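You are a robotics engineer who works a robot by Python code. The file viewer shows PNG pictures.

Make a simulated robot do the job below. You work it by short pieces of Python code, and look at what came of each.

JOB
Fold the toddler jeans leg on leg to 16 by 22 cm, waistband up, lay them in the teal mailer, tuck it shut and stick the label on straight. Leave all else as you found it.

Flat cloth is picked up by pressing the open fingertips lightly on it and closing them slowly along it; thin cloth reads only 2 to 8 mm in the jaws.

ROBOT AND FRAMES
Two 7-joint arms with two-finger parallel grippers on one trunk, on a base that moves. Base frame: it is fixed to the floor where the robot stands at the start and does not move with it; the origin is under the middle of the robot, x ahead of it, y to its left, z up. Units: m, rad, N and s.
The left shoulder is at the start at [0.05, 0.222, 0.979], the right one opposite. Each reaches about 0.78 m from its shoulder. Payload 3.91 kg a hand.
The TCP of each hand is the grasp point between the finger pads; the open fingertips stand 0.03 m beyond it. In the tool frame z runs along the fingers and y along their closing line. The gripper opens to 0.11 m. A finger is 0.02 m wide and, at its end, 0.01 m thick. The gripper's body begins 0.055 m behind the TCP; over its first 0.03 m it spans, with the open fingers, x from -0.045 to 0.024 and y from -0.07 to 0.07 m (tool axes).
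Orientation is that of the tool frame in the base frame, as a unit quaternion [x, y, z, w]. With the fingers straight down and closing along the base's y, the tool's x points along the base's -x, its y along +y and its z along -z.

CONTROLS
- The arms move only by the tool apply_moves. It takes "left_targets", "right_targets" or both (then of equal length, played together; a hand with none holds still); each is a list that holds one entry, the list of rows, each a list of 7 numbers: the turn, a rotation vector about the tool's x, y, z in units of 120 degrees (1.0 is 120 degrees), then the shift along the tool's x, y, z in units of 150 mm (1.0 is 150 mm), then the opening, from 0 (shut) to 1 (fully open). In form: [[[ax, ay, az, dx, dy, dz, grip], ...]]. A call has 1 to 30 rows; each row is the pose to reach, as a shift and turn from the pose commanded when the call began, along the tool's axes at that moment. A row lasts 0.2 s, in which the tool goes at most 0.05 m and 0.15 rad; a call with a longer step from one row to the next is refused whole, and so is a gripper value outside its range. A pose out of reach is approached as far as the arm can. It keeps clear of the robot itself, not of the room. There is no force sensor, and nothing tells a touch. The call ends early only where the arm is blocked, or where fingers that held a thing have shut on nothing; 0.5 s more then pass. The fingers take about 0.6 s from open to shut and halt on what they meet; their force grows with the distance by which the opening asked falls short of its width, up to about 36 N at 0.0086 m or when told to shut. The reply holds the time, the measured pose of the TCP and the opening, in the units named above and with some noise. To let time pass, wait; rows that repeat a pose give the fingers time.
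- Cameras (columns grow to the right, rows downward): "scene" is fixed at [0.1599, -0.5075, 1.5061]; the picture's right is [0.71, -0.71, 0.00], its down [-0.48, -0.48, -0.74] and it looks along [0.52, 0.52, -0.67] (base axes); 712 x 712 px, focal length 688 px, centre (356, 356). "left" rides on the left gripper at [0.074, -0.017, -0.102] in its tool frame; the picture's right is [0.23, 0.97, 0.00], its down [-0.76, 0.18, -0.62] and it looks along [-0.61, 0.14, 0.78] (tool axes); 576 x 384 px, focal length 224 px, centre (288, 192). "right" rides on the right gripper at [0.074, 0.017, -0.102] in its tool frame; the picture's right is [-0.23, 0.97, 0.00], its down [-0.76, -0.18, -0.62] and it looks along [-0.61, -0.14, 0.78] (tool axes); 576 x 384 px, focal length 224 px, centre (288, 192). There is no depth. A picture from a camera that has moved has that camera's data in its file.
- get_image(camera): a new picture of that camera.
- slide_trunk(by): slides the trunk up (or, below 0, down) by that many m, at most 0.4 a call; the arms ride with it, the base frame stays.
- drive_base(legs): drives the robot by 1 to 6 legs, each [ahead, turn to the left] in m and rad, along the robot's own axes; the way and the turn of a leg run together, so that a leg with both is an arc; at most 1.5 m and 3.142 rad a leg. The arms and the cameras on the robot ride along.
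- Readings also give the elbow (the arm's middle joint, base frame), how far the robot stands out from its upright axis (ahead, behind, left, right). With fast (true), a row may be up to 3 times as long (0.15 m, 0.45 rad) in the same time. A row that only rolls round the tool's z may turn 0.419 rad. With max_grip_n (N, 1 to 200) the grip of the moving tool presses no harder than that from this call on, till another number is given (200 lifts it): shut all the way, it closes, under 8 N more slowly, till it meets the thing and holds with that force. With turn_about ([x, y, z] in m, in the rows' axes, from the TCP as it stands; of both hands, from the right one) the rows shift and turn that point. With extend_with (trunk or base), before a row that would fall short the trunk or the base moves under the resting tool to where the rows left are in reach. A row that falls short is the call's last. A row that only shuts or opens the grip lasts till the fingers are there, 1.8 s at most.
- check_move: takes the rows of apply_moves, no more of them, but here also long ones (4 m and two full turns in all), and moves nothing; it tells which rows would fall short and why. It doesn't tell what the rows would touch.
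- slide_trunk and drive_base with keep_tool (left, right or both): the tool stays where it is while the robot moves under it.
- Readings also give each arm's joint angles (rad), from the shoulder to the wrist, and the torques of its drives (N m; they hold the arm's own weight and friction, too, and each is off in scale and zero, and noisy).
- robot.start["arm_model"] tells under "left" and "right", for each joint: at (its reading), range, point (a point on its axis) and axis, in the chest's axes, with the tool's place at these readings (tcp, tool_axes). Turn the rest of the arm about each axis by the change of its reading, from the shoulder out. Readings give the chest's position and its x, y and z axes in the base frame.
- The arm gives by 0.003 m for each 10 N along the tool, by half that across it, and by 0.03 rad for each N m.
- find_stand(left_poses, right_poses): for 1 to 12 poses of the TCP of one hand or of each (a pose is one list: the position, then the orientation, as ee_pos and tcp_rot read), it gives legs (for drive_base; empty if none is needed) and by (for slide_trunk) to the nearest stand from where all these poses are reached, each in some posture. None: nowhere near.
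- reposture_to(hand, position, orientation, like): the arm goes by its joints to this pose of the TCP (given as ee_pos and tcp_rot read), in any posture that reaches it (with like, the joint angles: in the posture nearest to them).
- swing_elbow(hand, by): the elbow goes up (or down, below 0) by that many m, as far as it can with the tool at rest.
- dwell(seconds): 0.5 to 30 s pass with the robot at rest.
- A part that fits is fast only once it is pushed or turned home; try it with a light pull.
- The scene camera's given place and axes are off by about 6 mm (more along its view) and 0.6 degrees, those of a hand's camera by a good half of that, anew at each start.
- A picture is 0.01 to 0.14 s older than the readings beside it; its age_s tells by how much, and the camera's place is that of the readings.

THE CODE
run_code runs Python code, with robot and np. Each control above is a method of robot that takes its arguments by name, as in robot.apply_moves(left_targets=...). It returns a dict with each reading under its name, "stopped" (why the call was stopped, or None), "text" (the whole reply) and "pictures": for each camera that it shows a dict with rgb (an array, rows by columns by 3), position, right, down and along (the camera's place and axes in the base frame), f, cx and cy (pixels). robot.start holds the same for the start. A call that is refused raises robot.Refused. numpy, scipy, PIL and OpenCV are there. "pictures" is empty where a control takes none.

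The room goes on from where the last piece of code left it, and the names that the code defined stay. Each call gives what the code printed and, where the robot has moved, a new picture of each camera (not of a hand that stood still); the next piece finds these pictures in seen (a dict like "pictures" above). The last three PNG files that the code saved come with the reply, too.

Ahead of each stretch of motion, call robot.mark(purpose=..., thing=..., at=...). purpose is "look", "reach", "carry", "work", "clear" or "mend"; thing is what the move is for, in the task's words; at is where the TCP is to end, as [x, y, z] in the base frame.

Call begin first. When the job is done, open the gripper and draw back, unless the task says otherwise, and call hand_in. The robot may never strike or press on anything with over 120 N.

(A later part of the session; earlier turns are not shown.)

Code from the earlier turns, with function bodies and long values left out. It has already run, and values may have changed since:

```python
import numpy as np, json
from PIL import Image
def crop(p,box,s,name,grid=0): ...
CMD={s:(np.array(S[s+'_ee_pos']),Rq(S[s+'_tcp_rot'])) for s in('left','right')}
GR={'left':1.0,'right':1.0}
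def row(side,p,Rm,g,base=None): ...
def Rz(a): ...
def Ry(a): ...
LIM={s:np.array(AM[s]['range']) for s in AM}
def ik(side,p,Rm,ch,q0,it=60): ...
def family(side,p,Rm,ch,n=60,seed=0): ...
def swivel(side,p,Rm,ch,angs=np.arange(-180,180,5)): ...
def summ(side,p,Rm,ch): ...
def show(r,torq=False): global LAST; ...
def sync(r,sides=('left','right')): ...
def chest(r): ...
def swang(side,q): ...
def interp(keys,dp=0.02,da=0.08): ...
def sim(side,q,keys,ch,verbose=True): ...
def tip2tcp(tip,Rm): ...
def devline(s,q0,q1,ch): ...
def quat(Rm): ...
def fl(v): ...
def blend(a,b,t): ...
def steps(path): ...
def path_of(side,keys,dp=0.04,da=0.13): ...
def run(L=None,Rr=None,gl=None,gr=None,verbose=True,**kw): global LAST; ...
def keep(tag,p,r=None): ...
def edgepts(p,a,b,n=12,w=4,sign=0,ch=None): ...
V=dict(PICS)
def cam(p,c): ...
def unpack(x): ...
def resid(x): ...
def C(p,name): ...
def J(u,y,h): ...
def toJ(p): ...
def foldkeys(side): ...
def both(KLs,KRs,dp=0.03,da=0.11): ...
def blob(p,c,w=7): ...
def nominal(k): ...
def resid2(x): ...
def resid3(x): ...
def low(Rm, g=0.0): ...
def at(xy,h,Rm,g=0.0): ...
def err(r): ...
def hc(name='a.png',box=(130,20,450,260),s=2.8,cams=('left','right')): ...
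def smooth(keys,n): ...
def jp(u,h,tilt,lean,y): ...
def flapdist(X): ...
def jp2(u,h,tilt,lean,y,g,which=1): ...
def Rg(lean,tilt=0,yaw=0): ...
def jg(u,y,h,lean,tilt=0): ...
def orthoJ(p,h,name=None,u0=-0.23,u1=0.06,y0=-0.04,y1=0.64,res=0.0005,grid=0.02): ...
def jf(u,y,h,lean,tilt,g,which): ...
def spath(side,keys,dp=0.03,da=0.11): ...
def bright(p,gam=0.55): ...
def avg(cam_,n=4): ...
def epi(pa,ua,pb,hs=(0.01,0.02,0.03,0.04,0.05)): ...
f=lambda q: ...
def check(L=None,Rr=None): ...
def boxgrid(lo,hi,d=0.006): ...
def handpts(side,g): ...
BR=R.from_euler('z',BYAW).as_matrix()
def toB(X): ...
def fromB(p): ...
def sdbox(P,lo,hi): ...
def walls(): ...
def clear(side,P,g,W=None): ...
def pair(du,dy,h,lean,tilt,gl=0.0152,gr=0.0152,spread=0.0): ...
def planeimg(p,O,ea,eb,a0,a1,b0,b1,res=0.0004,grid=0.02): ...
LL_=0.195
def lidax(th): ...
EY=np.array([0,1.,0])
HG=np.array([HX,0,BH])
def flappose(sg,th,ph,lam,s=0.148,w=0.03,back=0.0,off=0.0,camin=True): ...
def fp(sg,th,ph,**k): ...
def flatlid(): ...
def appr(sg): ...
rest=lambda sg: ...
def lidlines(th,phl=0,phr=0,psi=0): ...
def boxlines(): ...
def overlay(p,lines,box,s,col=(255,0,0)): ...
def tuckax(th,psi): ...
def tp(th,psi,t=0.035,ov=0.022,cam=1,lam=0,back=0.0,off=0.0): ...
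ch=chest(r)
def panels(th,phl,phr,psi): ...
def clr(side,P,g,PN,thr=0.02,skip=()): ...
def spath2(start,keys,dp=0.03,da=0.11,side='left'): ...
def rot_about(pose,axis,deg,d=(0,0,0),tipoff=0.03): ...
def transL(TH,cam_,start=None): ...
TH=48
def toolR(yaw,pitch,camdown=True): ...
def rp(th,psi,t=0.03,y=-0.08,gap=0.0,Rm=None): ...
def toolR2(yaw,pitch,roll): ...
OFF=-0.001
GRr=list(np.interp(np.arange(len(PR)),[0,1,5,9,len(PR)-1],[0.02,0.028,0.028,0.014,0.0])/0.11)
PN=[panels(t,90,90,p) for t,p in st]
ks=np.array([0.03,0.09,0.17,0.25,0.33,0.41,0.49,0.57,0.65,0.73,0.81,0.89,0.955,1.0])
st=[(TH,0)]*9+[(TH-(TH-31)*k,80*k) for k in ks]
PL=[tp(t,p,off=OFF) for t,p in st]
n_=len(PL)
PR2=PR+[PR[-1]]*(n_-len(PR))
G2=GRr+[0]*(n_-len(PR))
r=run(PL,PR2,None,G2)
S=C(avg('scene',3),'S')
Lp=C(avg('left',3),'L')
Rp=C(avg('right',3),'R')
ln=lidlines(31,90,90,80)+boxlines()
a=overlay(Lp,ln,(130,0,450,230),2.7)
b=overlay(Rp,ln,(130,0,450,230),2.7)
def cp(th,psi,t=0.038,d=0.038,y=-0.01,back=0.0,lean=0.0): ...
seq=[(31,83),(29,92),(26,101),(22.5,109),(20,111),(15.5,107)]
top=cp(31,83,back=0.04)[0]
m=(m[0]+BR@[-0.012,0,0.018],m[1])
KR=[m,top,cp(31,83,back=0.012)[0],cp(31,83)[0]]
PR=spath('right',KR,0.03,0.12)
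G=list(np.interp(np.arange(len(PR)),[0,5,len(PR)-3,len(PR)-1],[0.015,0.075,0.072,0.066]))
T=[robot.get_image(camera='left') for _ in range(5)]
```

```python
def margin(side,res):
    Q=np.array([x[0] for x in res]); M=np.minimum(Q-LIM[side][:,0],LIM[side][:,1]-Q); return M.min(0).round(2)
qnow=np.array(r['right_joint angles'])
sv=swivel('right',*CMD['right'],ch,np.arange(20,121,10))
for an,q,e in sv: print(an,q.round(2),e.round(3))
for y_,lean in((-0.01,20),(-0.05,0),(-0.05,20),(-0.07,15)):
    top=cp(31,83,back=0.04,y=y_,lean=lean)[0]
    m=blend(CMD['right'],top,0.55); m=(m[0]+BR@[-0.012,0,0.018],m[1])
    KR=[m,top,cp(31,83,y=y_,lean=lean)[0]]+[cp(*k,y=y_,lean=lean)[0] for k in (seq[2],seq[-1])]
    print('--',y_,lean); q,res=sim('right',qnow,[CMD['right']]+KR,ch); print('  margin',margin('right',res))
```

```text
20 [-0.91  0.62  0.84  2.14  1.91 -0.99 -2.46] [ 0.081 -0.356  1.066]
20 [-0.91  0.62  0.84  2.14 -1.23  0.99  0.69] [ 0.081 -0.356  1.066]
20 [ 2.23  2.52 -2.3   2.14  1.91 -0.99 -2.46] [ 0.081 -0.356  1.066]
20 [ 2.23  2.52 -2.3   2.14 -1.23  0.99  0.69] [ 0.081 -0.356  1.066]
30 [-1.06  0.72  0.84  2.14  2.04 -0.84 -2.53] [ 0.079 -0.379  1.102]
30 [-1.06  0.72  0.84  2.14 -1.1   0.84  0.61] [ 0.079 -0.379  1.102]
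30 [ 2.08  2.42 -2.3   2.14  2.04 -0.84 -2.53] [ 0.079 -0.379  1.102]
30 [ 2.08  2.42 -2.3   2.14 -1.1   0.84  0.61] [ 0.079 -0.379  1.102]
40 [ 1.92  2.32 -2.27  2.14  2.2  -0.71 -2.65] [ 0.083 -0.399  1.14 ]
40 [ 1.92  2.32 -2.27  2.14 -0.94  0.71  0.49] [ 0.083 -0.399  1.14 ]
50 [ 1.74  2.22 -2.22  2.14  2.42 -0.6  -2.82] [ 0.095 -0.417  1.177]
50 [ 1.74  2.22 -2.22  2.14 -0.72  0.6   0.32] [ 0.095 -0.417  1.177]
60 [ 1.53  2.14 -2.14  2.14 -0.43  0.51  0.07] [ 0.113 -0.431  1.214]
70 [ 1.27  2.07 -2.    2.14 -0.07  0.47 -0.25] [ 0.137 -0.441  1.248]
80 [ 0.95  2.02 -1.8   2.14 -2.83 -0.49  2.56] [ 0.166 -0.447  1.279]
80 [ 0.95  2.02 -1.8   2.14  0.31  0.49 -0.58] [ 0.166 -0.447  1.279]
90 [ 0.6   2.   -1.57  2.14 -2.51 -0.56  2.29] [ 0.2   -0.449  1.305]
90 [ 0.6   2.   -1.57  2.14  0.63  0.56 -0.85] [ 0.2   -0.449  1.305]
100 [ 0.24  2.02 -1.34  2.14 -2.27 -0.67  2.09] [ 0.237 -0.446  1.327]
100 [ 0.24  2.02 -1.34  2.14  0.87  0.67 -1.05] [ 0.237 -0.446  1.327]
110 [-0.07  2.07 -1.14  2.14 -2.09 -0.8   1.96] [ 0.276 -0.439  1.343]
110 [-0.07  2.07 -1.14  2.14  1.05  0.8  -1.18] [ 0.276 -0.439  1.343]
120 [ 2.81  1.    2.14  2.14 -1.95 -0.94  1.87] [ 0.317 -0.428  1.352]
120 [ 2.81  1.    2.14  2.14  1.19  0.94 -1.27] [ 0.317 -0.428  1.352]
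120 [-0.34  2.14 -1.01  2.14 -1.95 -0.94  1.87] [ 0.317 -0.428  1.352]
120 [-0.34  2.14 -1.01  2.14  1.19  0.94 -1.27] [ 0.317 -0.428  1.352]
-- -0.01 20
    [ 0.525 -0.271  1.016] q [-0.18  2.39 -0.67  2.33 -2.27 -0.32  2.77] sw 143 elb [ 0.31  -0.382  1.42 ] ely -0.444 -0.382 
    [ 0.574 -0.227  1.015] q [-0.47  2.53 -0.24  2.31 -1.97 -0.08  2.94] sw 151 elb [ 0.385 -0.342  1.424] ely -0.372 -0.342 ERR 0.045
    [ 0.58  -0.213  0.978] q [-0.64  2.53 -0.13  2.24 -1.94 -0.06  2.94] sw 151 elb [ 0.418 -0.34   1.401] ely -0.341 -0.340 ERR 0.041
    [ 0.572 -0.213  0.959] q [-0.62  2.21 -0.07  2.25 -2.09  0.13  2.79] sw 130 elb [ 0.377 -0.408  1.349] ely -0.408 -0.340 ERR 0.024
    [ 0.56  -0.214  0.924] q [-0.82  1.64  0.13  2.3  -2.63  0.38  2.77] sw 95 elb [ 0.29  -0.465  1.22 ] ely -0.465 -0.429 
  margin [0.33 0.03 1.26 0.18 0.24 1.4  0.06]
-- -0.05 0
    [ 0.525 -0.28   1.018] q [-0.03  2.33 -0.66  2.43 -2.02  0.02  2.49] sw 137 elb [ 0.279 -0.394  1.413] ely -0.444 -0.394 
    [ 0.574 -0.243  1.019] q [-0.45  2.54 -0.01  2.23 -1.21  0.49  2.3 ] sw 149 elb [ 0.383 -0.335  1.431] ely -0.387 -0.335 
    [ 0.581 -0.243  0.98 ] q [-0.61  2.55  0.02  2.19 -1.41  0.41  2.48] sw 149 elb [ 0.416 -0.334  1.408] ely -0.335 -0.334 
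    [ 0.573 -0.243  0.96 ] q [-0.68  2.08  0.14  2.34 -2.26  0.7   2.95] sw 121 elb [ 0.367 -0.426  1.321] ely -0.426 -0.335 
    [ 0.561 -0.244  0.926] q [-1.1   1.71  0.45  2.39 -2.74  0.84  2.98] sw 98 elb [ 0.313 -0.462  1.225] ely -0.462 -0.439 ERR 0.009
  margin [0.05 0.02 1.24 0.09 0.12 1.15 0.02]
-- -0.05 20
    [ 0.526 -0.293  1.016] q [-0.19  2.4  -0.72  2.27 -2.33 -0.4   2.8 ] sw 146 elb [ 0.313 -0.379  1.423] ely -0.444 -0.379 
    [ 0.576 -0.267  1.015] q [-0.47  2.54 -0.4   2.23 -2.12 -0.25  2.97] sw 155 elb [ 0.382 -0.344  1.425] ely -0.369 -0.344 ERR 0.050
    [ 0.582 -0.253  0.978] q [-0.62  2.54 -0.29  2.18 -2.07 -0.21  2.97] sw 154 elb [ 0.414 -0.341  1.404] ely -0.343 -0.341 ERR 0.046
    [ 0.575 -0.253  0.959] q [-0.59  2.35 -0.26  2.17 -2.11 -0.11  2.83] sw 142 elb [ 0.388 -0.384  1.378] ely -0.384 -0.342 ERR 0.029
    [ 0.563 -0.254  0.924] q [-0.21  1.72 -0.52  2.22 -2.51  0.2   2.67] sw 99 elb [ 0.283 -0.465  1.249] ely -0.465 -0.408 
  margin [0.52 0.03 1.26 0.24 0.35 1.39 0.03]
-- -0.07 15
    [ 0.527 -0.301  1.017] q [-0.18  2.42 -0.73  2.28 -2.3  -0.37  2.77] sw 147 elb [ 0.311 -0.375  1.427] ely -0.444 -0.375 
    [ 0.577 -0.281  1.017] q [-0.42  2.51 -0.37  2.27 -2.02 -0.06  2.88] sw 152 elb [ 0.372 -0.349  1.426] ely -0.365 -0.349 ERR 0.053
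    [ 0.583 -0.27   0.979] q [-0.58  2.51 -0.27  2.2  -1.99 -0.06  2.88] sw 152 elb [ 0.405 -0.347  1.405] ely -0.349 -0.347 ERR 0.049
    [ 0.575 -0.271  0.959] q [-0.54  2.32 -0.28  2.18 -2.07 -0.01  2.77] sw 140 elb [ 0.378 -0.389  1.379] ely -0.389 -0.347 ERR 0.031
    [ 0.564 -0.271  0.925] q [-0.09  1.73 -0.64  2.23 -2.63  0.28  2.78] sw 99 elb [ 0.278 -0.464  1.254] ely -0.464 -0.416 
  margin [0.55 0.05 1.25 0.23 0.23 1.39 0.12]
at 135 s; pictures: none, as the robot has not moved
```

```python
for y_ in(-0.01,-0.05):
  for k in (seq[0],seq[-1]):
    print(y_,k)
    for an,q,e in swivel('right',*cp(*k,y=y_)[0],ch,np.arange(40,121,20)):
        if abs(q[2])<2: print('   ',an,q.round(2),e.round(3))
def tippose(x,y,z,yaw,pitch,roll):
    Rm=toolR2(yaw,pitch,roll); return fromB([x,y,z])-Rm[:,2]*0.03,Rm
out=[]
for x,y,z in((-0.09,-0.11,0.215),(-0.07,-0.13,0.21),(-0.10,-0.14,0.20),(-0.06,-0.09,0.225)):
  for yaw in(5,-10,-25):
    for pitch in(30,45,60):
        m=tippose(x,y,z,yaw,pitch,-85); top=cp(31,83,back=0.045,y=-0.04)[0]
        KR=[m,top,cp(31,83,y=-0.04)[0],cp(*seq[-1],y=-0.04)[0]]
        q,res=sim('right',qnow,[CMD['right']]+KR,ch,verbose=False)
        M=margin('right',res); out.append((float(M.min()),(x,y,z,yaw,pitch),M.tolist(),q.round(2).tolist()))
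for o in sorted(out,reverse=True)[:10]: print(o)
```

```text
-0.01 (31, 83)
    60 [ 0.51  0.96 -0.52  2.23  1.04 -1.81 -0.77] [ 0.361 -0.406  1.071]
    60 [ 0.51  0.96 -0.52  2.23 -2.1   1.81  2.37] [ 0.361 -0.406  1.071]
    80 [ 0.98  1.18 -1.1   2.23  1.2  -1.52 -0.63] [ 0.372 -0.436  1.153]
    80 [ 0.98  1.18 -1.1   2.23 -1.94  1.52  2.51] [ 0.372 -0.436  1.153]
    120 [-0.87  2.18  0.52  2.23  1.44 -0.91 -0.47] [ 0.406 -0.406  1.321]
    120 [-0.87  2.18  0.52  2.23 -1.7   0.91  2.67] [ 0.406 -0.406  1.321]
-0.01 (15.5, 107)
    40 [-0.3   0.71 -0.09  2.44  0.34 -1.33 -1.02] [ 0.21  -0.363  0.996]
    40 [-0.3   0.71 -0.09  2.44 -2.81  1.33  2.12] [ 0.21  -0.363  0.996]
    60 [-0.21  1.03 -0.3   2.44  0.35 -1.22 -0.7 ] [ 0.245 -0.421  1.06 ]
    60 [-0.21  1.03 -0.3   2.44 -2.79  1.22  2.44] [ 0.245 -0.421  1.06 ]
    80 [ 0.25  1.31 -0.85  2.44  0.32 -1.11 -0.36] [ 0.294 -0.452  1.133]
    80 [ 0.25  1.31 -0.85  2.44 -2.82  1.11  2.79] [ 0.294 -0.452  1.133]
    120 [-1.11  2.11  0.3   2.44  0.14 -0.95  0.4 ] [ 0.408 -0.42   1.272]
-0.05 (31, 83)
    60 [ 0.38  1.03 -0.36  2.19  1.07 -1.77 -0.9 ] [ 0.335 -0.42   1.077]
    60 [ 0.38  1.03 -0.36  2.19 -2.07  1.77  2.24] [ 0.335 -0.42   1.077]
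    80 [ 0.84  1.28 -0.95  2.19  1.23 -1.48 -0.78] [ 0.342 -0.448  1.159]
    80 [ 0.84  1.28 -0.95  2.19 -1.91  1.48  2.37] [ 0.342 -0.448  1.159]
    120 [-0.73  2.11  0.36  2.19  1.49 -0.87 -0.64] [ 0.379 -0.419  1.324]
    120 [-0.73  2.11  0.36  2.19 -1.65  0.87  2.51] [ 0.379 -0.419  1.324]
-0.05 (15.5, 107)
    40 [-0.41  0.76  0.09  2.4   0.48 -1.24 -1.11] [ 0.192 -0.376  1.013]
    40 [-0.41  0.76  0.09  2.4  -2.66  1.24  2.03] [ 0.192 -0.376  1.013]
    60 [-0.42  1.08 -0.03  2.4   0.47 -1.09 -0.79] [ 0.219 -0.432  1.081]
    60 [-0.42  1.08 -0.03  2.4  -2.68  1.09  2.35] [ 0.219 -0.432  1.081]
    80 [-0.23  1.4  -0.35  2.4   0.39 -0.95 -0.44] [ 0.264 -0.461  1.157]
    80 [-0.23  1.4  -0.35  2.4  -2.75  0.95  2.7 ] [ 0.264 -0.461  1.157]
    100 [-1.07  1.75  0.35  2.4   0.26 -0.84 -0.04] [ 0.32 -0.46  1.23]
    120 [-0.88  2.06  0.03  2.4   0.06 -0.79  0.41] [ 0.38  -0.43   1.293]
(0.05, (-0.07, -0.13, 0.21, -10, 60), [1.42, 0.47, 1.18, 0.1, 0.05, 0.44, 0.12], [0.64, 1.47, -1.28, 2.41, -2.81, 0.94, 2.88])
(0.05, (-0.1, -0.14, 0.2, -10, 60), [1.42, 0.45, 1.11, 0.09, 0.05, 0.46, 0.12], [0.69, 1.47, -1.33, 2.41, -2.81, 0.94, 2.89])
(0.04, (-0.06, -0.09, 0.225, 5, 45), [1.43, 0.5, 0.85, 0.05, 0.04, 0.55, 0.07], [1.06, 1.47, -1.72, 2.41, -2.83, 0.93, 2.93])
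(0.04, (-0.06, -0.09, 0.225, -10, 60), [1.42, 0.48, 1.07, 0.06, 0.04, 0.49, 0.1], [0.82, 1.47, -1.46, 2.41, -2.82, 0.93, 2.9])
(0.04, (-0.07, -0.13, 0.21, 5, 45), [1.42, 0.49, 1.01, 0.1, 0.04, 0.51, 0.09], [0.89, 1.47, -1.54, 2.41, -2.82, 0.93, 2.91])
(0.04, (-0.09, -0.11, 0.215, -10, 60), [1.42, 0.46, 1.05, 0.04, 0.05, 0.49, 0.1], [0.8, 1.47, -1.45, 2.41, -2.82, 0.94, 2.9])
(0.04, (-0.1, -0.14, 0.2, 5, 45), [1.42, 0.46, 0.93, 0.08, 0.04, 0.52, 0.09], [0.93, 1.47, -1.59, 2.41, -2.82, 0.93, 2.92])
(0.03, (-0.06, -0.09, 0.225, 5, 60), [0.13, 0.36, 1.25, 0.11, 0.15, 1.1, 0.03], [-1.02, 1.73, 0.38, 2.4, -2.72, 0.83, 2.97])
(0.03, (-0.06, -0.09, 0.225, 5, 30), [1.45, 0.53, 0.79, 0.03, 0.64, 0.56, 0.94], [1.12, 1.47, -1.78, 2.41, 0.31, -0.93, -0.2])
(0.03, (-0.06, -0.09, 0.225, -25, 45), [1.41, 0.48, 0.74, 0.03, 0.63, 0.56, 0.93], [1.13, 1.47, -1.79, 2.41, 0.31, -0.92, -0.2])
at 135 s; pictures: none, as the robot has not moved
```

```python
def rawcheck(side,P): 
    return robot.check_move(**{side+'_targets':[[row(side,*k,GR[side]) for k in P]]})['text']
def probe(side,P,n=20):
    idx=np.unique(np.linspace(0,len(P)-1,min(n,len(P))).round().astype(int)); Q=[P[i] for i in idx]
    p,Rm=Q[-1]; o=[]
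    for sg in(1,-1):
        t=rawcheck(side,Q+[(p,Rm@Rz(sg*a)) for a in(20,45,70,100,130,160)])
        import re; m_=re.search(r'row (\d+)',t); o.append('ok' if not m_ else (int(m_.group(1))-len(Q),t[t.find('('):][:70]))
    return o
YG=-0.04
tail=[cp(31,83,back=0.045,y=YG)[0],cp(31,83,y=YG)[0],cp(*seq[-1],y=YG)[0]]
for via in [None,(-0.08,-0.11,0.215,5,35),(-0.07,-0.12,0.215,-10,40),(-0.05,-0.12,0.215,-5,45),(-0.04,-0.13,0.215,-15,45),(-0.07,-0.10,0.225,5,45)]:
    if via is None:
        m=blend(CMD['right'],tail[0],0.55); m=(m[0]+BR@[-0.012,0,0.018],m[1])
    else: m=tippose(*via,-85)
    P=spath('right',[m]+tail,0.03,0.12)
    q,res=sim('right',qnow,[CMD['right']]+P,ch,verbose=False)
    print(via,len(P),probe('right',P),'sim',q.round(2),margin('right',res))
```

```text
None 19 [(0, '(row 19: joint 1, 7 at its end (1 is at the shoulder); short by 0.005 '), (0, '(row 19: joint 1, 7 at its end (1 is at the shoulder); short by 0.005 ')] sim [-1.11  1.72  0.46  2.4  -2.73  0.84  2.97] [0.05 0.02 1.24 0.07 0.13 1.14 0.03]
(-0.08, -0.11, 0.215, 5, 35) 22 ['ok', 'ok'] sim [-0.99  1.92  0.21  2.41  0.17 -0.85  0.2 ] [0.16 0.02 1.1  0.02 0.64 1.16 0.94]
(-0.07, -0.12, 0.215, -10, 40) 25 [(-14, '(row 6: joint 4 at its end (1 is at the shoulder); short by 0.007 m an'), (-14, '(row 6: joint 4 at its end (1 is at the shoulder); short by 0.007 m an')] sim [ 1.1   1.47 -1.76  2.41  0.31 -0.93 -0.21] [1.35 0.45 0.81 0.02 0.63 0.56 0.93]
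(-0.05, -0.12, 0.215, -5, 45) 23 ['ok', 'ok'] sim [-0.99  1.92  0.21  2.41  0.17 -0.85  0.2 ] [0.16 0.02 1.15 0.08 0.62 1.16 0.92]
(-0.04, -0.13, 0.215, -15, 45) 26 ['ok', 'ok'] sim [-0.99  1.92  0.21  2.41  0.17 -0.85  0.2 ] [0.16 0.02 1.13 0.07 0.63 1.16 0.92]
(-0.07, -0.1, 0.225, 5, 45) 21 ['ok', 'ok'] sim [-0.99  1.92  0.21  2.41  0.17 -0.85  0.2 ] [0.16 0.02 1.15 0.04 0.63 1.16 0.92]
at 135 s; pictures: scene
```

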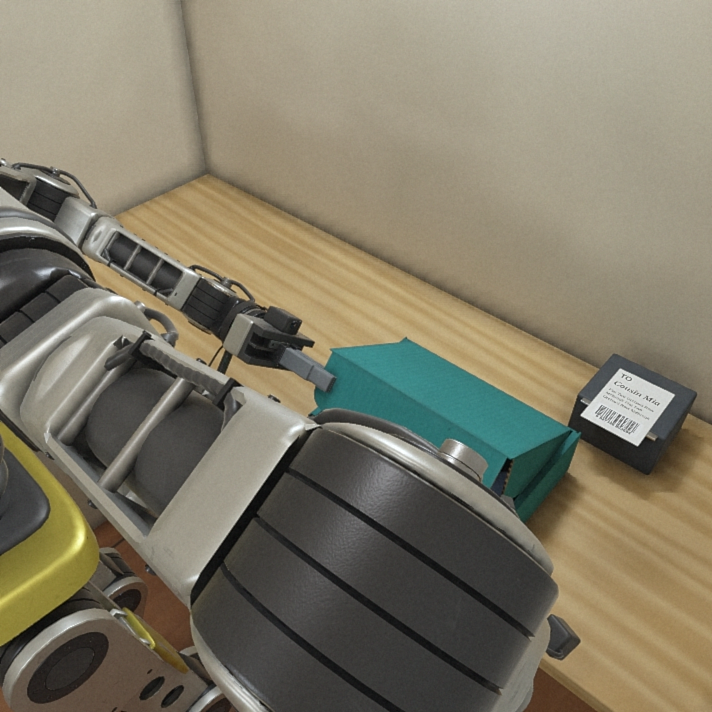

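```python
m=tippose(-0.06,-0.11,0.222,0,45,-85)
m0=blend(CMD['right'],m,0.5); m0=(m0[0]+BR@[-0.008,0,0.012],m0[1])
KR=[m0,m,cp(31,81,back=0.04,y=YG)[0],cp(31,81,back=0.008,y=YG)[0]]
PR=spath('right',KR,0.03,0.125); n_=len(PR)
G=list(np.interp(np.arange(n_),[0,4,10,n_-1],[0.0,0.01,0.072,0.072]))
print(n_); clr('right',PR,G,panels(31,90,90,80),0.03)
print(probe('right',PR+[cp(*k,y=YG)[0] for k in seq],24))
q,res=sim('right',qnow,[CMD['right']]+PR,ch,verbose=False); print(q.round(2),margin('right',res))
```

```text
14
 clr right {'lid': (0.0101, 'f-', 13), 'tuck': (0.0094, 'f+', 13)}
['ok', 'ok']
[ 1.39  1.3  -1.53  2.2  -1.82  1.38  2.44] [1.42 0.44 0.91 0.06 0.58 0.55 0.5 ]
at 135 s; pictures: scene
```

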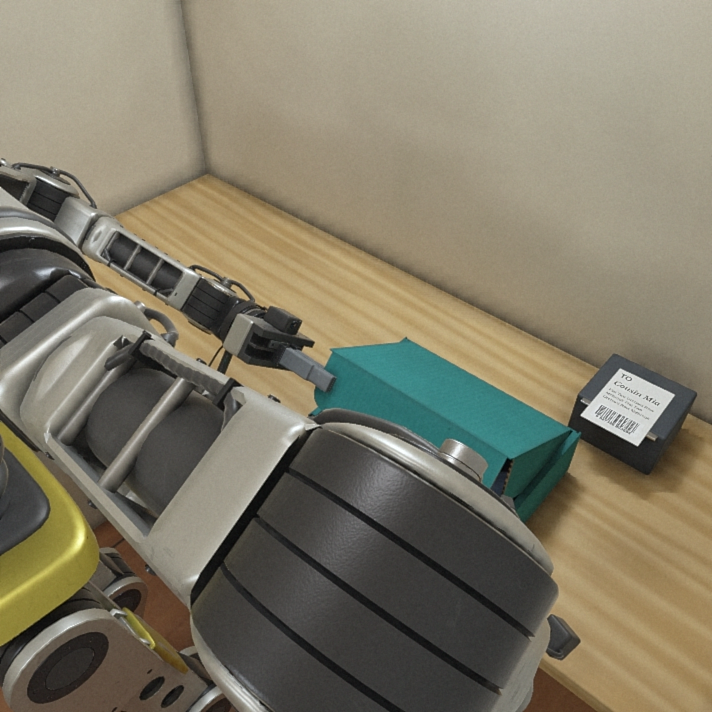

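```python
out=[]
for via in [(x,y,0.22,yw,pt) for x in(-0.05,-0.03) for y in(-0.10,-0.12) for yw in(-5,-12) for pt in(36,44)]:
    m=tippose(*via,-85); m0=blend(CMD['right'],m,0.5); m0=(m0[0]+BR@[-0.004,0,0.012],m0[1])
    KR=[m0,m,cp(31,81,back=0.04,y=YG)[0],cp(31,81,back=0.008,y=YG)[0]]
    PR=spath('right',KR,0.03,0.125)
    q,res=sim('right',qnow,[CMD['right']]+PR,ch,verbose=False); Q=np.array([x[0] for x in res])
    print(via,len(PR),q.round(2),margin('right',res),'max q6 %.2f'%Q[:,5].max())
```

```text
(-0.05, -0.1, 0.22, -5, 36) 17 [ 1.42  1.3  -1.56  2.2   1.33 -1.37 -0.7 ] [1.29 0.46 0.9  0.03 0.62 0.56 0.92] max q6 -0.20
(-0.05, -0.1, 0.22, -5, 44) 15 [-0.6   2.54  0.06  2.2   1.78 -0.47 -0.68] [0.55 0.02 1.14 0.03 0.62 1.39 0.91] max q6 -0.07
(-0.05, -0.1, 0.22, -12, 36) 18 [ 1.43  1.3  -1.57  2.2   1.33 -1.37 -0.7 ] [1.43 0.48 0.76 0.02 0.63 0.56 0.93] max q6 -0.24
(-0.05, -0.1, 0.22, -12, 44) 16 [ 1.42  1.3  -1.57  2.2   1.33 -1.37 -0.7 ] [1.23 0.37 0.91 0.03 0.62 0.56 0.92] max q6 -0.13
(-0.05, -0.12, 0.22, -5, 36) 17 [-0.6   2.54  0.06  2.2   1.78 -0.47 -0.68] [0.55 0.03 1.14 0.04 0.62 1.37 0.92] max q6 -0.18
(-0.05, -0.12, 0.22, -5, 44) 15 [-0.6   2.54  0.06  2.2   1.78 -0.47 -0.68] [0.55 0.02 1.2  0.07 0.62 1.39 0.91] max q6 -0.13
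(-0.05, -0.12, 0.22, -12, 36) 18 [ 1.39  1.3  -1.53  2.2   1.32 -1.38 -0.7 ] [1.26 0.45 0.95 0.02 0.62 0.55 0.92] max q6 -0.23
(-0.05, -0.12, 0.22, -12, 44) 16 [-0.6   2.54  0.06  2.2   1.78 -0.47 -0.68] [0.55 0.02 1.16 0.04 0.62 1.39 0.92] max q6 -0.15
(-0.03, -0.1, 0.22, -5, 36) 17 [-0.6   2.54  0.06  2.2   1.78 -0.47 -0.68] [0.55 0.02 1.14 0.05 0.62 1.3  0.92] max q6 -0.17
(-0.03, -0.1, 0.22, -5, 44) 15 [-0.6   2.54  0.06  2.2   1.78 -0.47 -0.68] [0.55 0.02 1.21 0.08 0.62 1.39 0.91] max q6 -0.11
(-0.03, -0.1, 0.22, -12, 36) 18 [ 0.61  1.15 -0.64  2.2   1.19 -1.67 -0.79] [1.16 0.5  1.12 0.02 0.63 0.27 0.92] max q6 -0.22
(-0.03, -0.1, 0.22, -12, 44) 16 [-0.6   2.54  0.06  2.2   1.78 -0.47 -0.68] [0.55 0.02 1.17 0.04 0.62 1.36 0.92] max q6 -0.12
(-0.03, -0.12, 0.22, -5, 36) 17 [-0.6   2.53  0.07  2.2   1.78 -0.48 -0.68] [0.55 0.02 1.16 0.09 0.62 1.37 0.92] max q6 -0.17
(-0.03, -0.12, 0.22, -5, 44) 15 [ 1.52  1.3  -1.68  2.2  -1.8   1.35  2.45] [1.37 0.48 0.81 0.12 0.48 0.58 0.37] max q6 1.42
(-0.03, -0.12, 0.22, -12, 36) 18 [-0.6   2.54  0.06  2.2   1.78 -0.47 -0.68] [0.55 0.02 1.14 0.05 0.62 1.21 0.92] max q6 -0.21
(-0.03, -0.12, 0.22, -12, 44) 16 [-0.6   2.53  0.07  2.2   1.78 -0.48 -0.68] [0.55 0.02 1.15 0.08 0.62 1.39 0.91] max q6 -0.11
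at 135 s; pictures: none, as the robot has not moved
```

```python
m=tippose(-0.04,-0.12,0.22,-6,36,-85); m0=blend(CMD['right'],m,0.5); m0=(m0[0]+BR@[-0.004,0,0.012],m0[1])
KR=[m0,m,cp(31,81,back=0.04,y=YG)[0],cp(31,81,back=0.008,y=YG)[0]]
PR=spath('right',KR,0.03,0.125); n_=len(PR)
G=list(np.interp(np.arange(n_),[0,5,12,n_-1],[0.0,0.01,0.072,0.072]))
print(n_); clr('right',PR,G,panels(31,90,90,80),0.03)
pb=probe('right',PR+[cp(*k,y=YG)[0] for k in seq],24); print(pb)
if pb==['ok','ok']:
    robot.mark(purpose="reach",thing="front crease of the teal mailer's lid",at=[float(x) for x in cp(31,81,y=YG)[0][0]])
    r=run(None,PR,None,[g/0.11 for g in G]); err(r)
    Lp=C(avg('left',3),'L'); Rp=C(avg('right',3),'R')
    ln=lidlines(31,90,90,80)+boxlines()
    a=overlay(Lp,ln,(130,0,450,230),2.7); b=overlay(Rp,ln,(130,0,450,230),2.7)
    Image.fromarray(np.hstack([np.array(a),np.array(b)])).save('ov.png')
```

```text
17
 clr right {'lid': (0.0101, 'f-', 16), 'tuck': (0.0094, 'f+', 16), 'flR': (0.028, 'f+', 8)}
['ok', 'ok']
t 139.2 stopped None base [0.2057, 0.0556, 0.01] chest [0.2038, 0.0527, 1.2199] out [0.42, 0.29, 0.39, 0.5]
  left [0.5475, -0.0663, 0.9474] [0.271, 0.654, -0.634, 0.31] gap 0.0018 elb [0.452, 0.3871, 1.029] q [0.812, 0.445, -1.58, 1.676, 0.136, 0.302, 1.403] 
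  right [0.5796, -0.2323, 0.9884] [0.727, -0.681, 0.057, -0.06] gap 0.0718 elb [0.403, -0.3679, 1.387] q [-0.627, 2.393, 0.161, 2.196, 1.665, -0.621, -0.635] 
  err left [-0.1 -0.1 -0.7] mm [0.003 0.008 0.001] [8.87, -1.64, 5.22, 4.26, -0.18, 0.97, -0.18] gap 0.0018
  err right [0.5 0.3 0.3] mm [-0.001 -0.     0.004] [8.24, 5.33, 3.38, -1.01, -0.14, 0.2, 0.11] gap 0.0718
at 139 s; pictures: scene, right, ov.png
```

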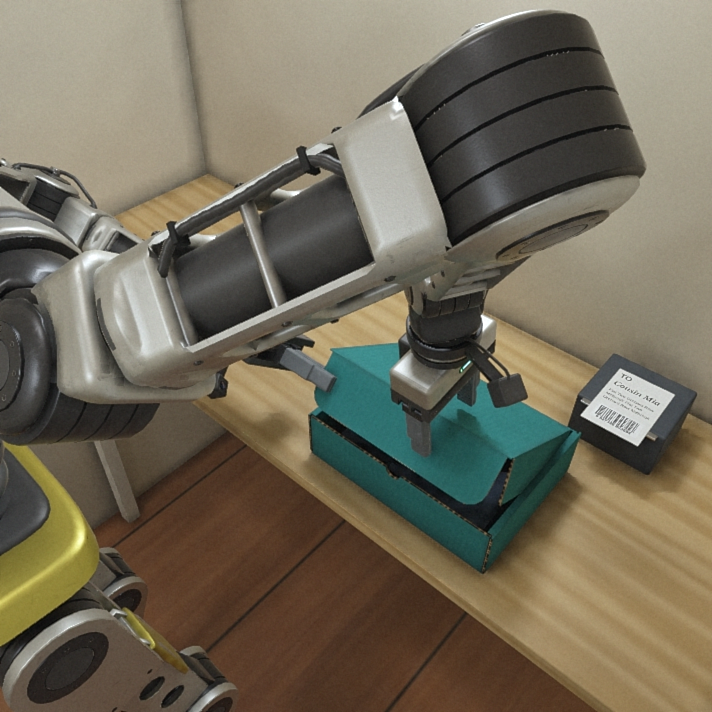

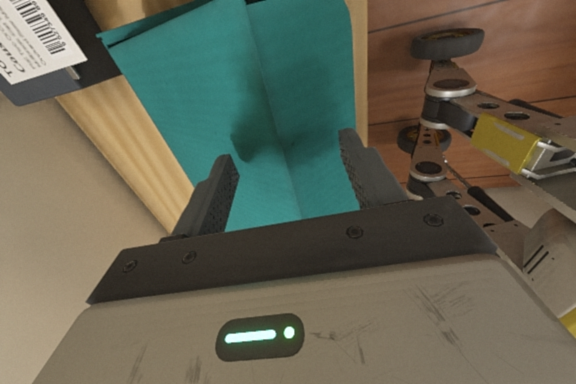

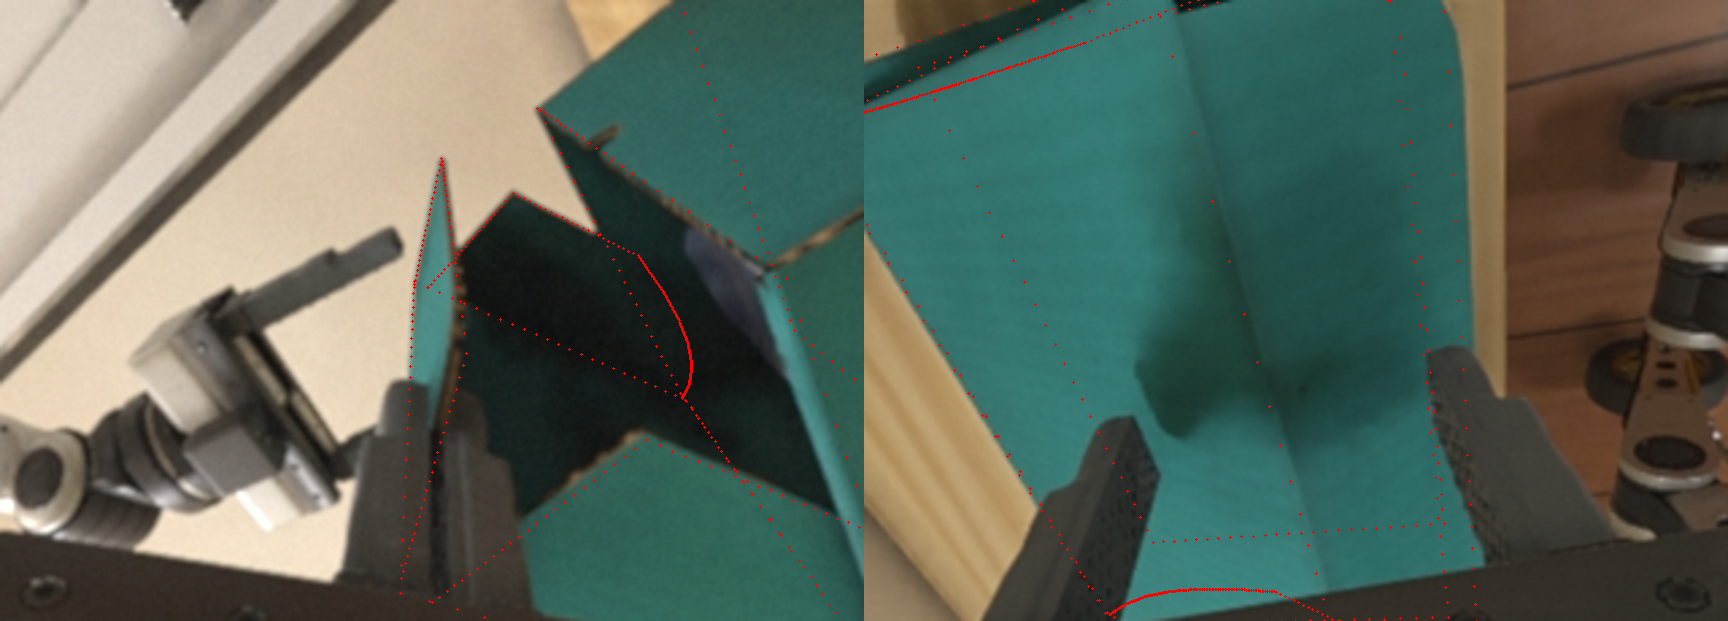

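```python
S=C(avg('scene',4),'S'); V['Sg'],V['Lg'],V['Rg']=S,Lp,Rp
overlay(S,ln,(295,325,595,585),4).save('s.png')
crop(Lp,(255,40,345,170),8,'l.png',10)
```

```text
at 139 s; pictures: s.png, l.png
```

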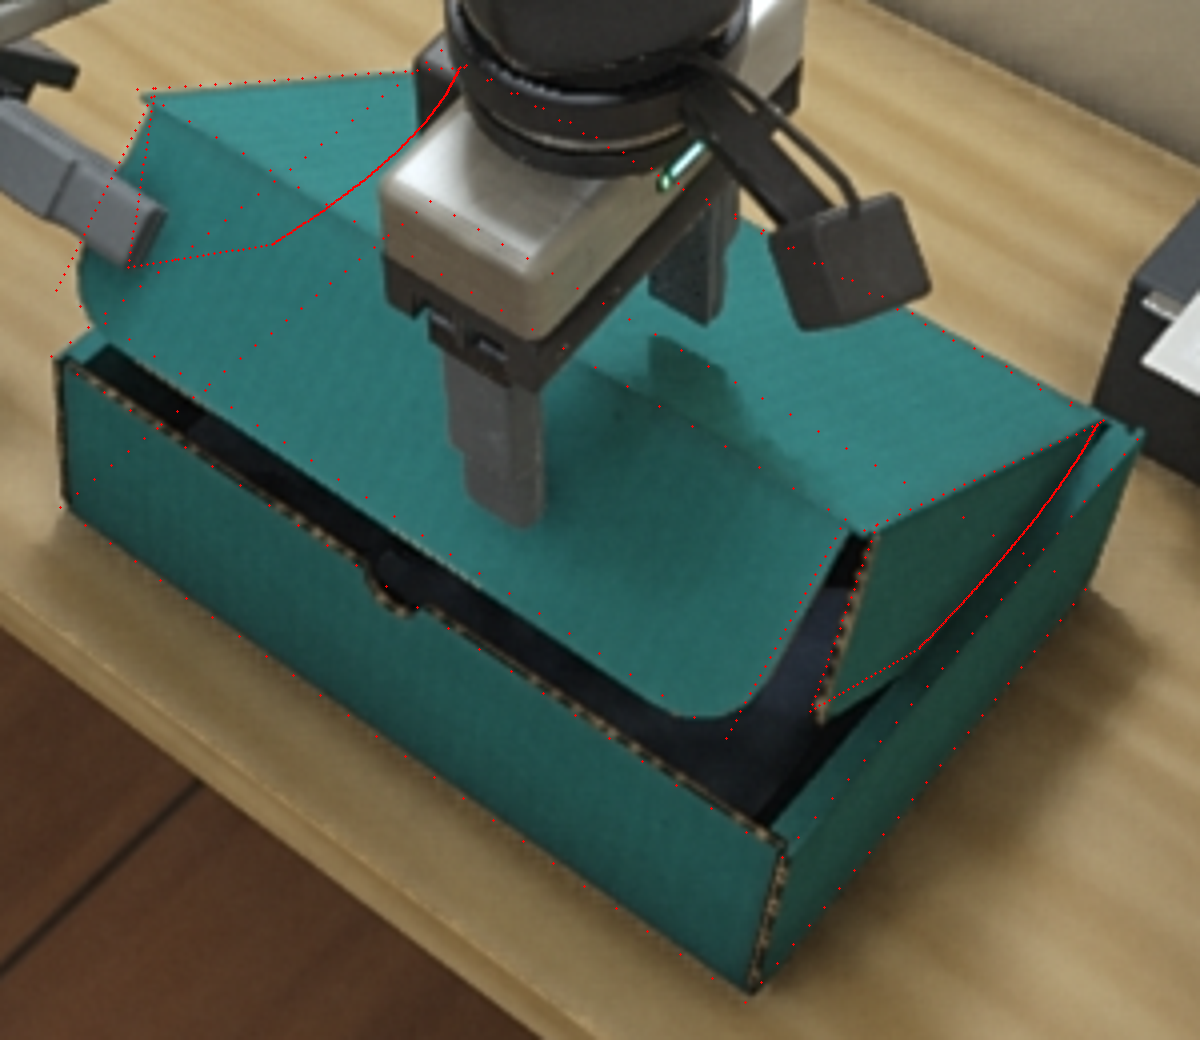

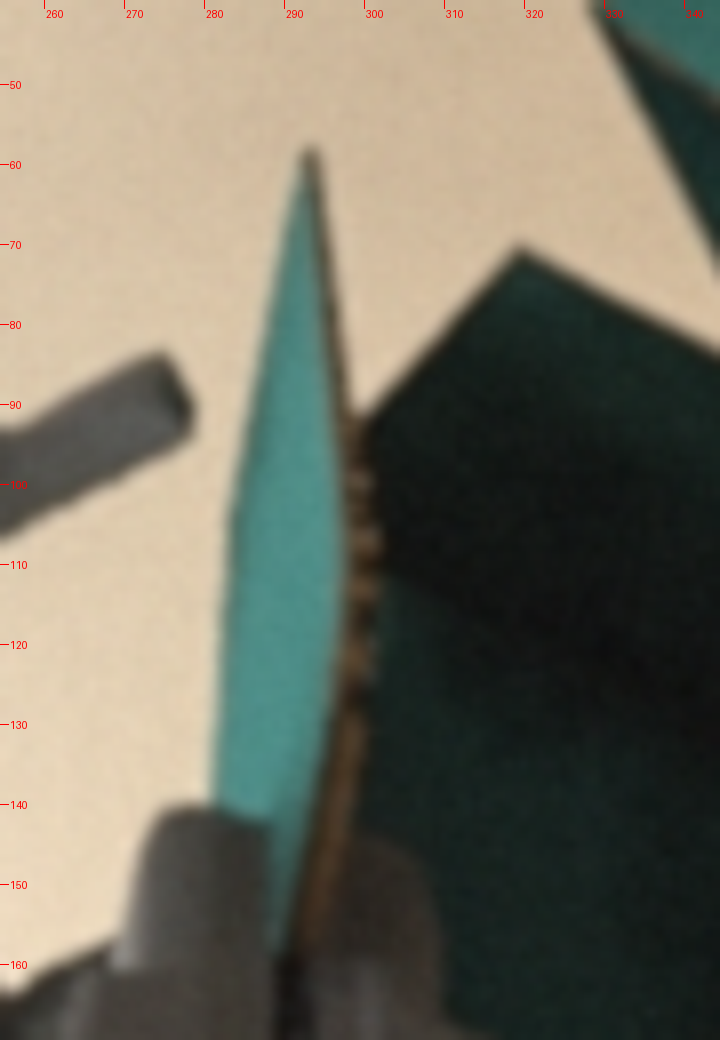

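```python
(pc,g)=cp(31,82,y=YG); print(g)
PR=[cp(31,82,y=YG,back=0.003)[0],pc,pc,pc]; G=[0.067,0.061,0.0555,0.0555]
PL=[tp(31,81,off=OFF),tp(31,82,off=OFF),tp(31,83,off=OFF),tp(31,83,off=OFF)]
robot.mark(purpose="work",thing="tuck flap of the teal mailer",at=[float(x) for x in pc[0]])
r=run(PL,PR,None,[x/0.11 for x in G]); err(r)
Lp=C(avg('left',3),'L'); Rp=C(avg('right',3),'R')
ln=lidlines(31,90,90,83)+boxlines()
a=overlay(Lp,ln,(180,0,400,200),4); b=overlay(Rp,ln,(180,0,400,200),4)
Image.fromarray(np.hstack([np.array(a),np.array(b)])).save('ov.png')
```

```text
0.05932610518390219
t 140.2 stopped None base [0.2057, 0.0556, 0.01] chest [0.2038, 0.0528, 1.2193] out [0.42, 0.29, 0.39, 0.5]
  left [0.5491, -0.0658, 0.946] [0.286, 0.648, -0.625, 0.328] gap 0.0018 elb [0.45, 0.387, 1.027] q [0.805, 0.443, -1.569, 1.672, 0.115, 0.302, 1.368] 
  right [0.581, -0.2317, 0.9809] [0.726, -0.682, 0.061, -0.062] gap 0.0557 elb [0.405, -0.376, 1.374] q [-0.668, 2.349, 0.199, 2.192, 1.592, -0.654, -0.59] 
  err left [ 0.1  0.4 -0.9] mm [0.003 0.009 0.007] [9.08, -0.84, 5.88, 4.33, -0.27, 0.82, -0.29] gap 0.0018
  err right [0.6 0.8 0.9] mm [-0.004  0.     0.001] [8.2, 5.2, 2.77, -0.17, -0.12, 0.13, 0.15] gap 0.0557
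at 140 s; pictures: scene, right, left, ov.png
```

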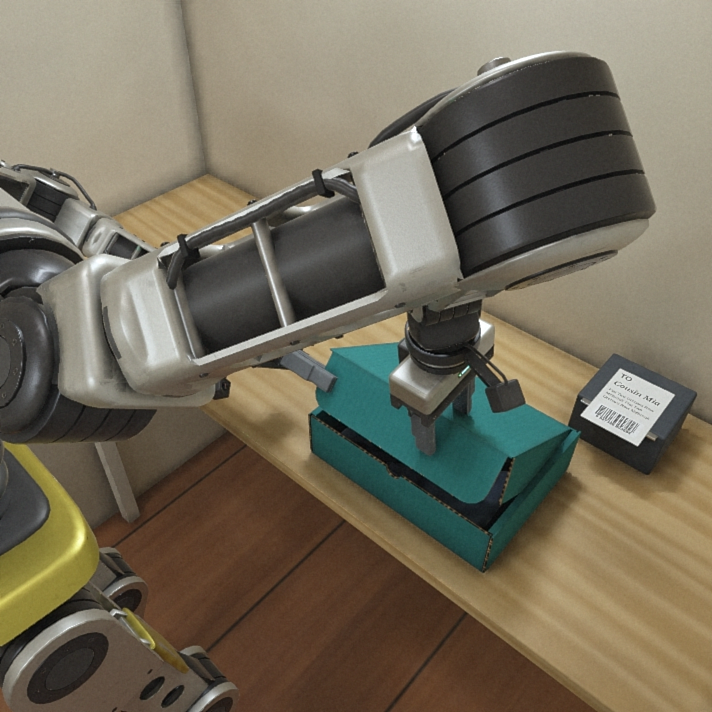

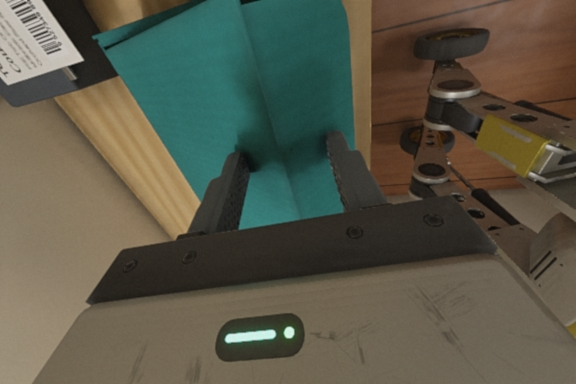

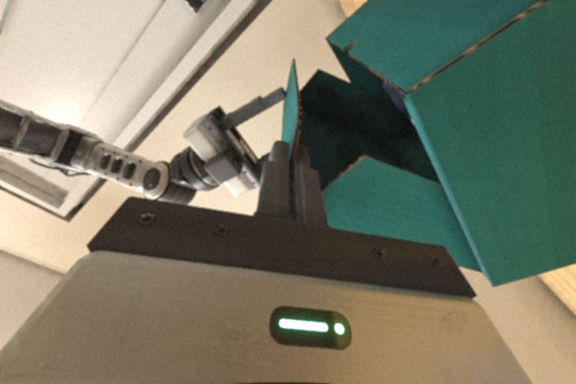

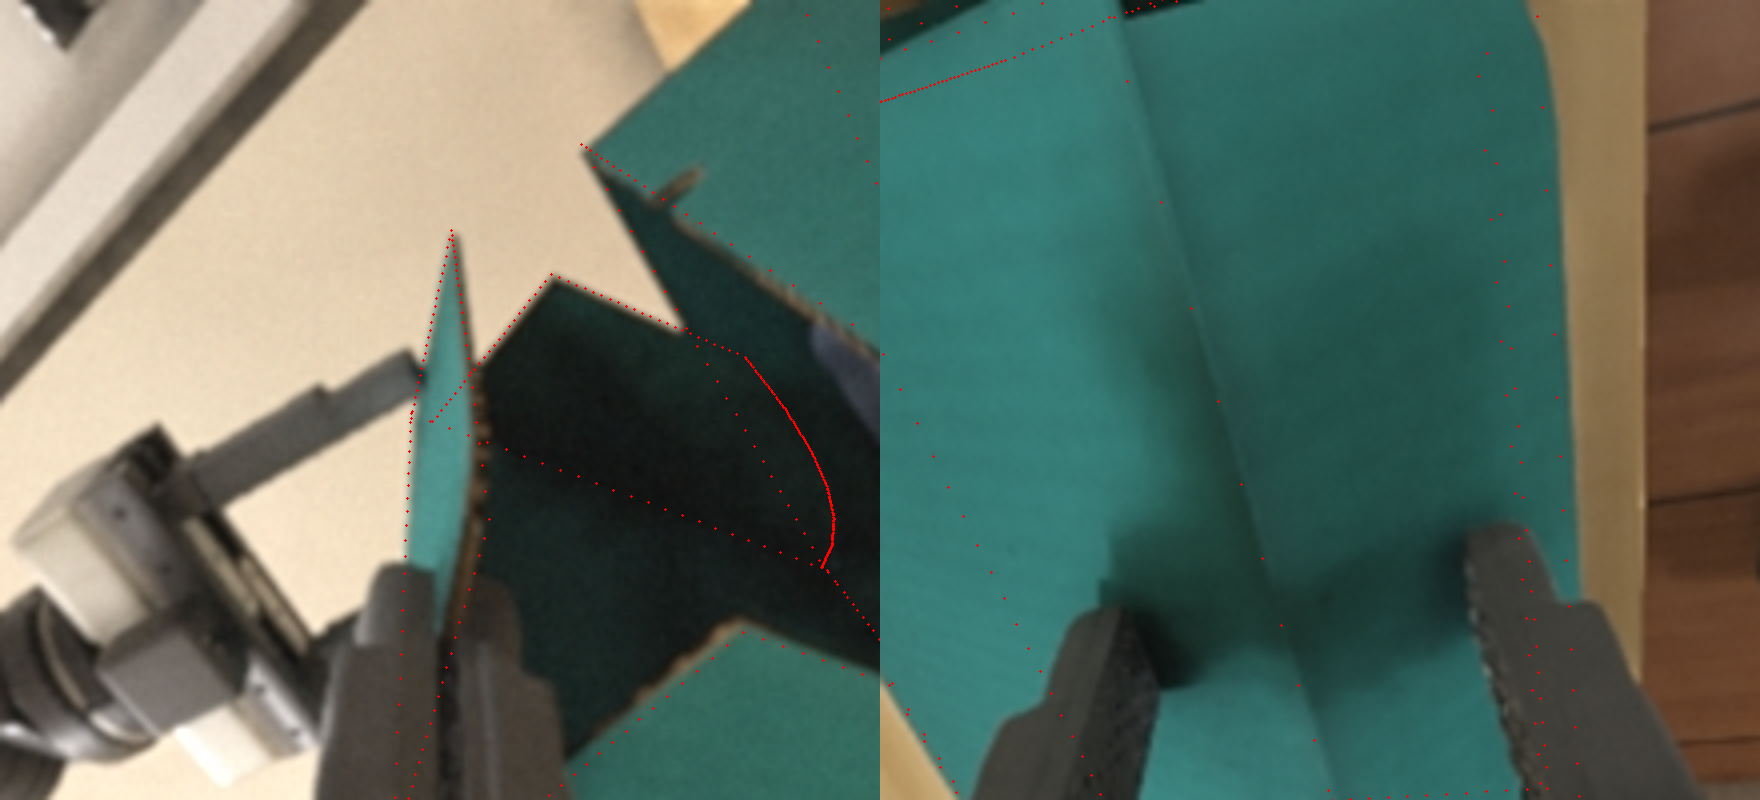

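```python
PL=[CMD['left'],tp(31,83,off=OFF-0.0015),tp(31,83,off=OFF-0.003,back=0.002),tp(31,83,off=OFF-0.003,back=0.014),tp(31,83,off=OFF-0.003,back=0.034),tp(31,83,off=OFF-0.003,back=0.052),tp(31,83,off=OFF-0.003,back=0.06)]
GL=[0.001,0.0125,0.0125,0.0125,0.0125,0.0125,0.0125]
PR=[cp(31,83,y=YG)[0]]*7
robot.mark(purpose="clear",thing="tuck flap of the teal mailer",at=[float(x) for x in PL[-1][0]])
r=run(PL,PR,[x/0.11 for x in GL],0.052/0.11); err(r)
Lp=C(avg('left',3),'L'); Rp=C(avg('right',3),'R'); S=C(avg('scene',3),'S')
a=overlay(Lp,ln,(180,0,400,200),4); b=overlay(Rp,ln,(180,0,400,200),4)
Image.fromarray(np.hstack([np.array(a),np.array(b)])).save('ov.png')
overlay(S,ln,(295,325,595,585),4).save('s.png')
```

```text
t 142.1 stopped None base [0.2057, 0.0556, 0.01] chest [0.2036, 0.0529, 1.2188] out [0.42, 0.29, 0.44, 0.51]
  left [0.5422, -0.0064, 0.9483] [0.291, 0.646, -0.623, 0.331] gap 0.0128 elb [0.431, 0.437, 1.044] q [0.803, 0.634, -1.576, 1.785, 0.108, 0.377, 1.36] 
  right [0.5803, -0.2316, 0.9804] [0.726, -0.682, 0.06, -0.067] gap 0.0519 elb [0.4, -0.385, 1.366] q [-0.674, 2.309, 0.22, 2.196, 1.566, -0.682, -0.588] 
  err left [-0.8  0.  -0.5] mm [ 0.005 -0.004  0.004] [7.81, 1.31, 5.41, 3.21, 0.15, 0.75, 0.09] gap 0.0128
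  err right [-0.1  0.9  0.7] mm [0.004 0.003 0.002] [8.92, 4.82, 2.75, -1.1, -0.31, -0.02, 0.02] gap 0.0519
at 142 s; pictures: scene, right, left, ov.png, s.png
```

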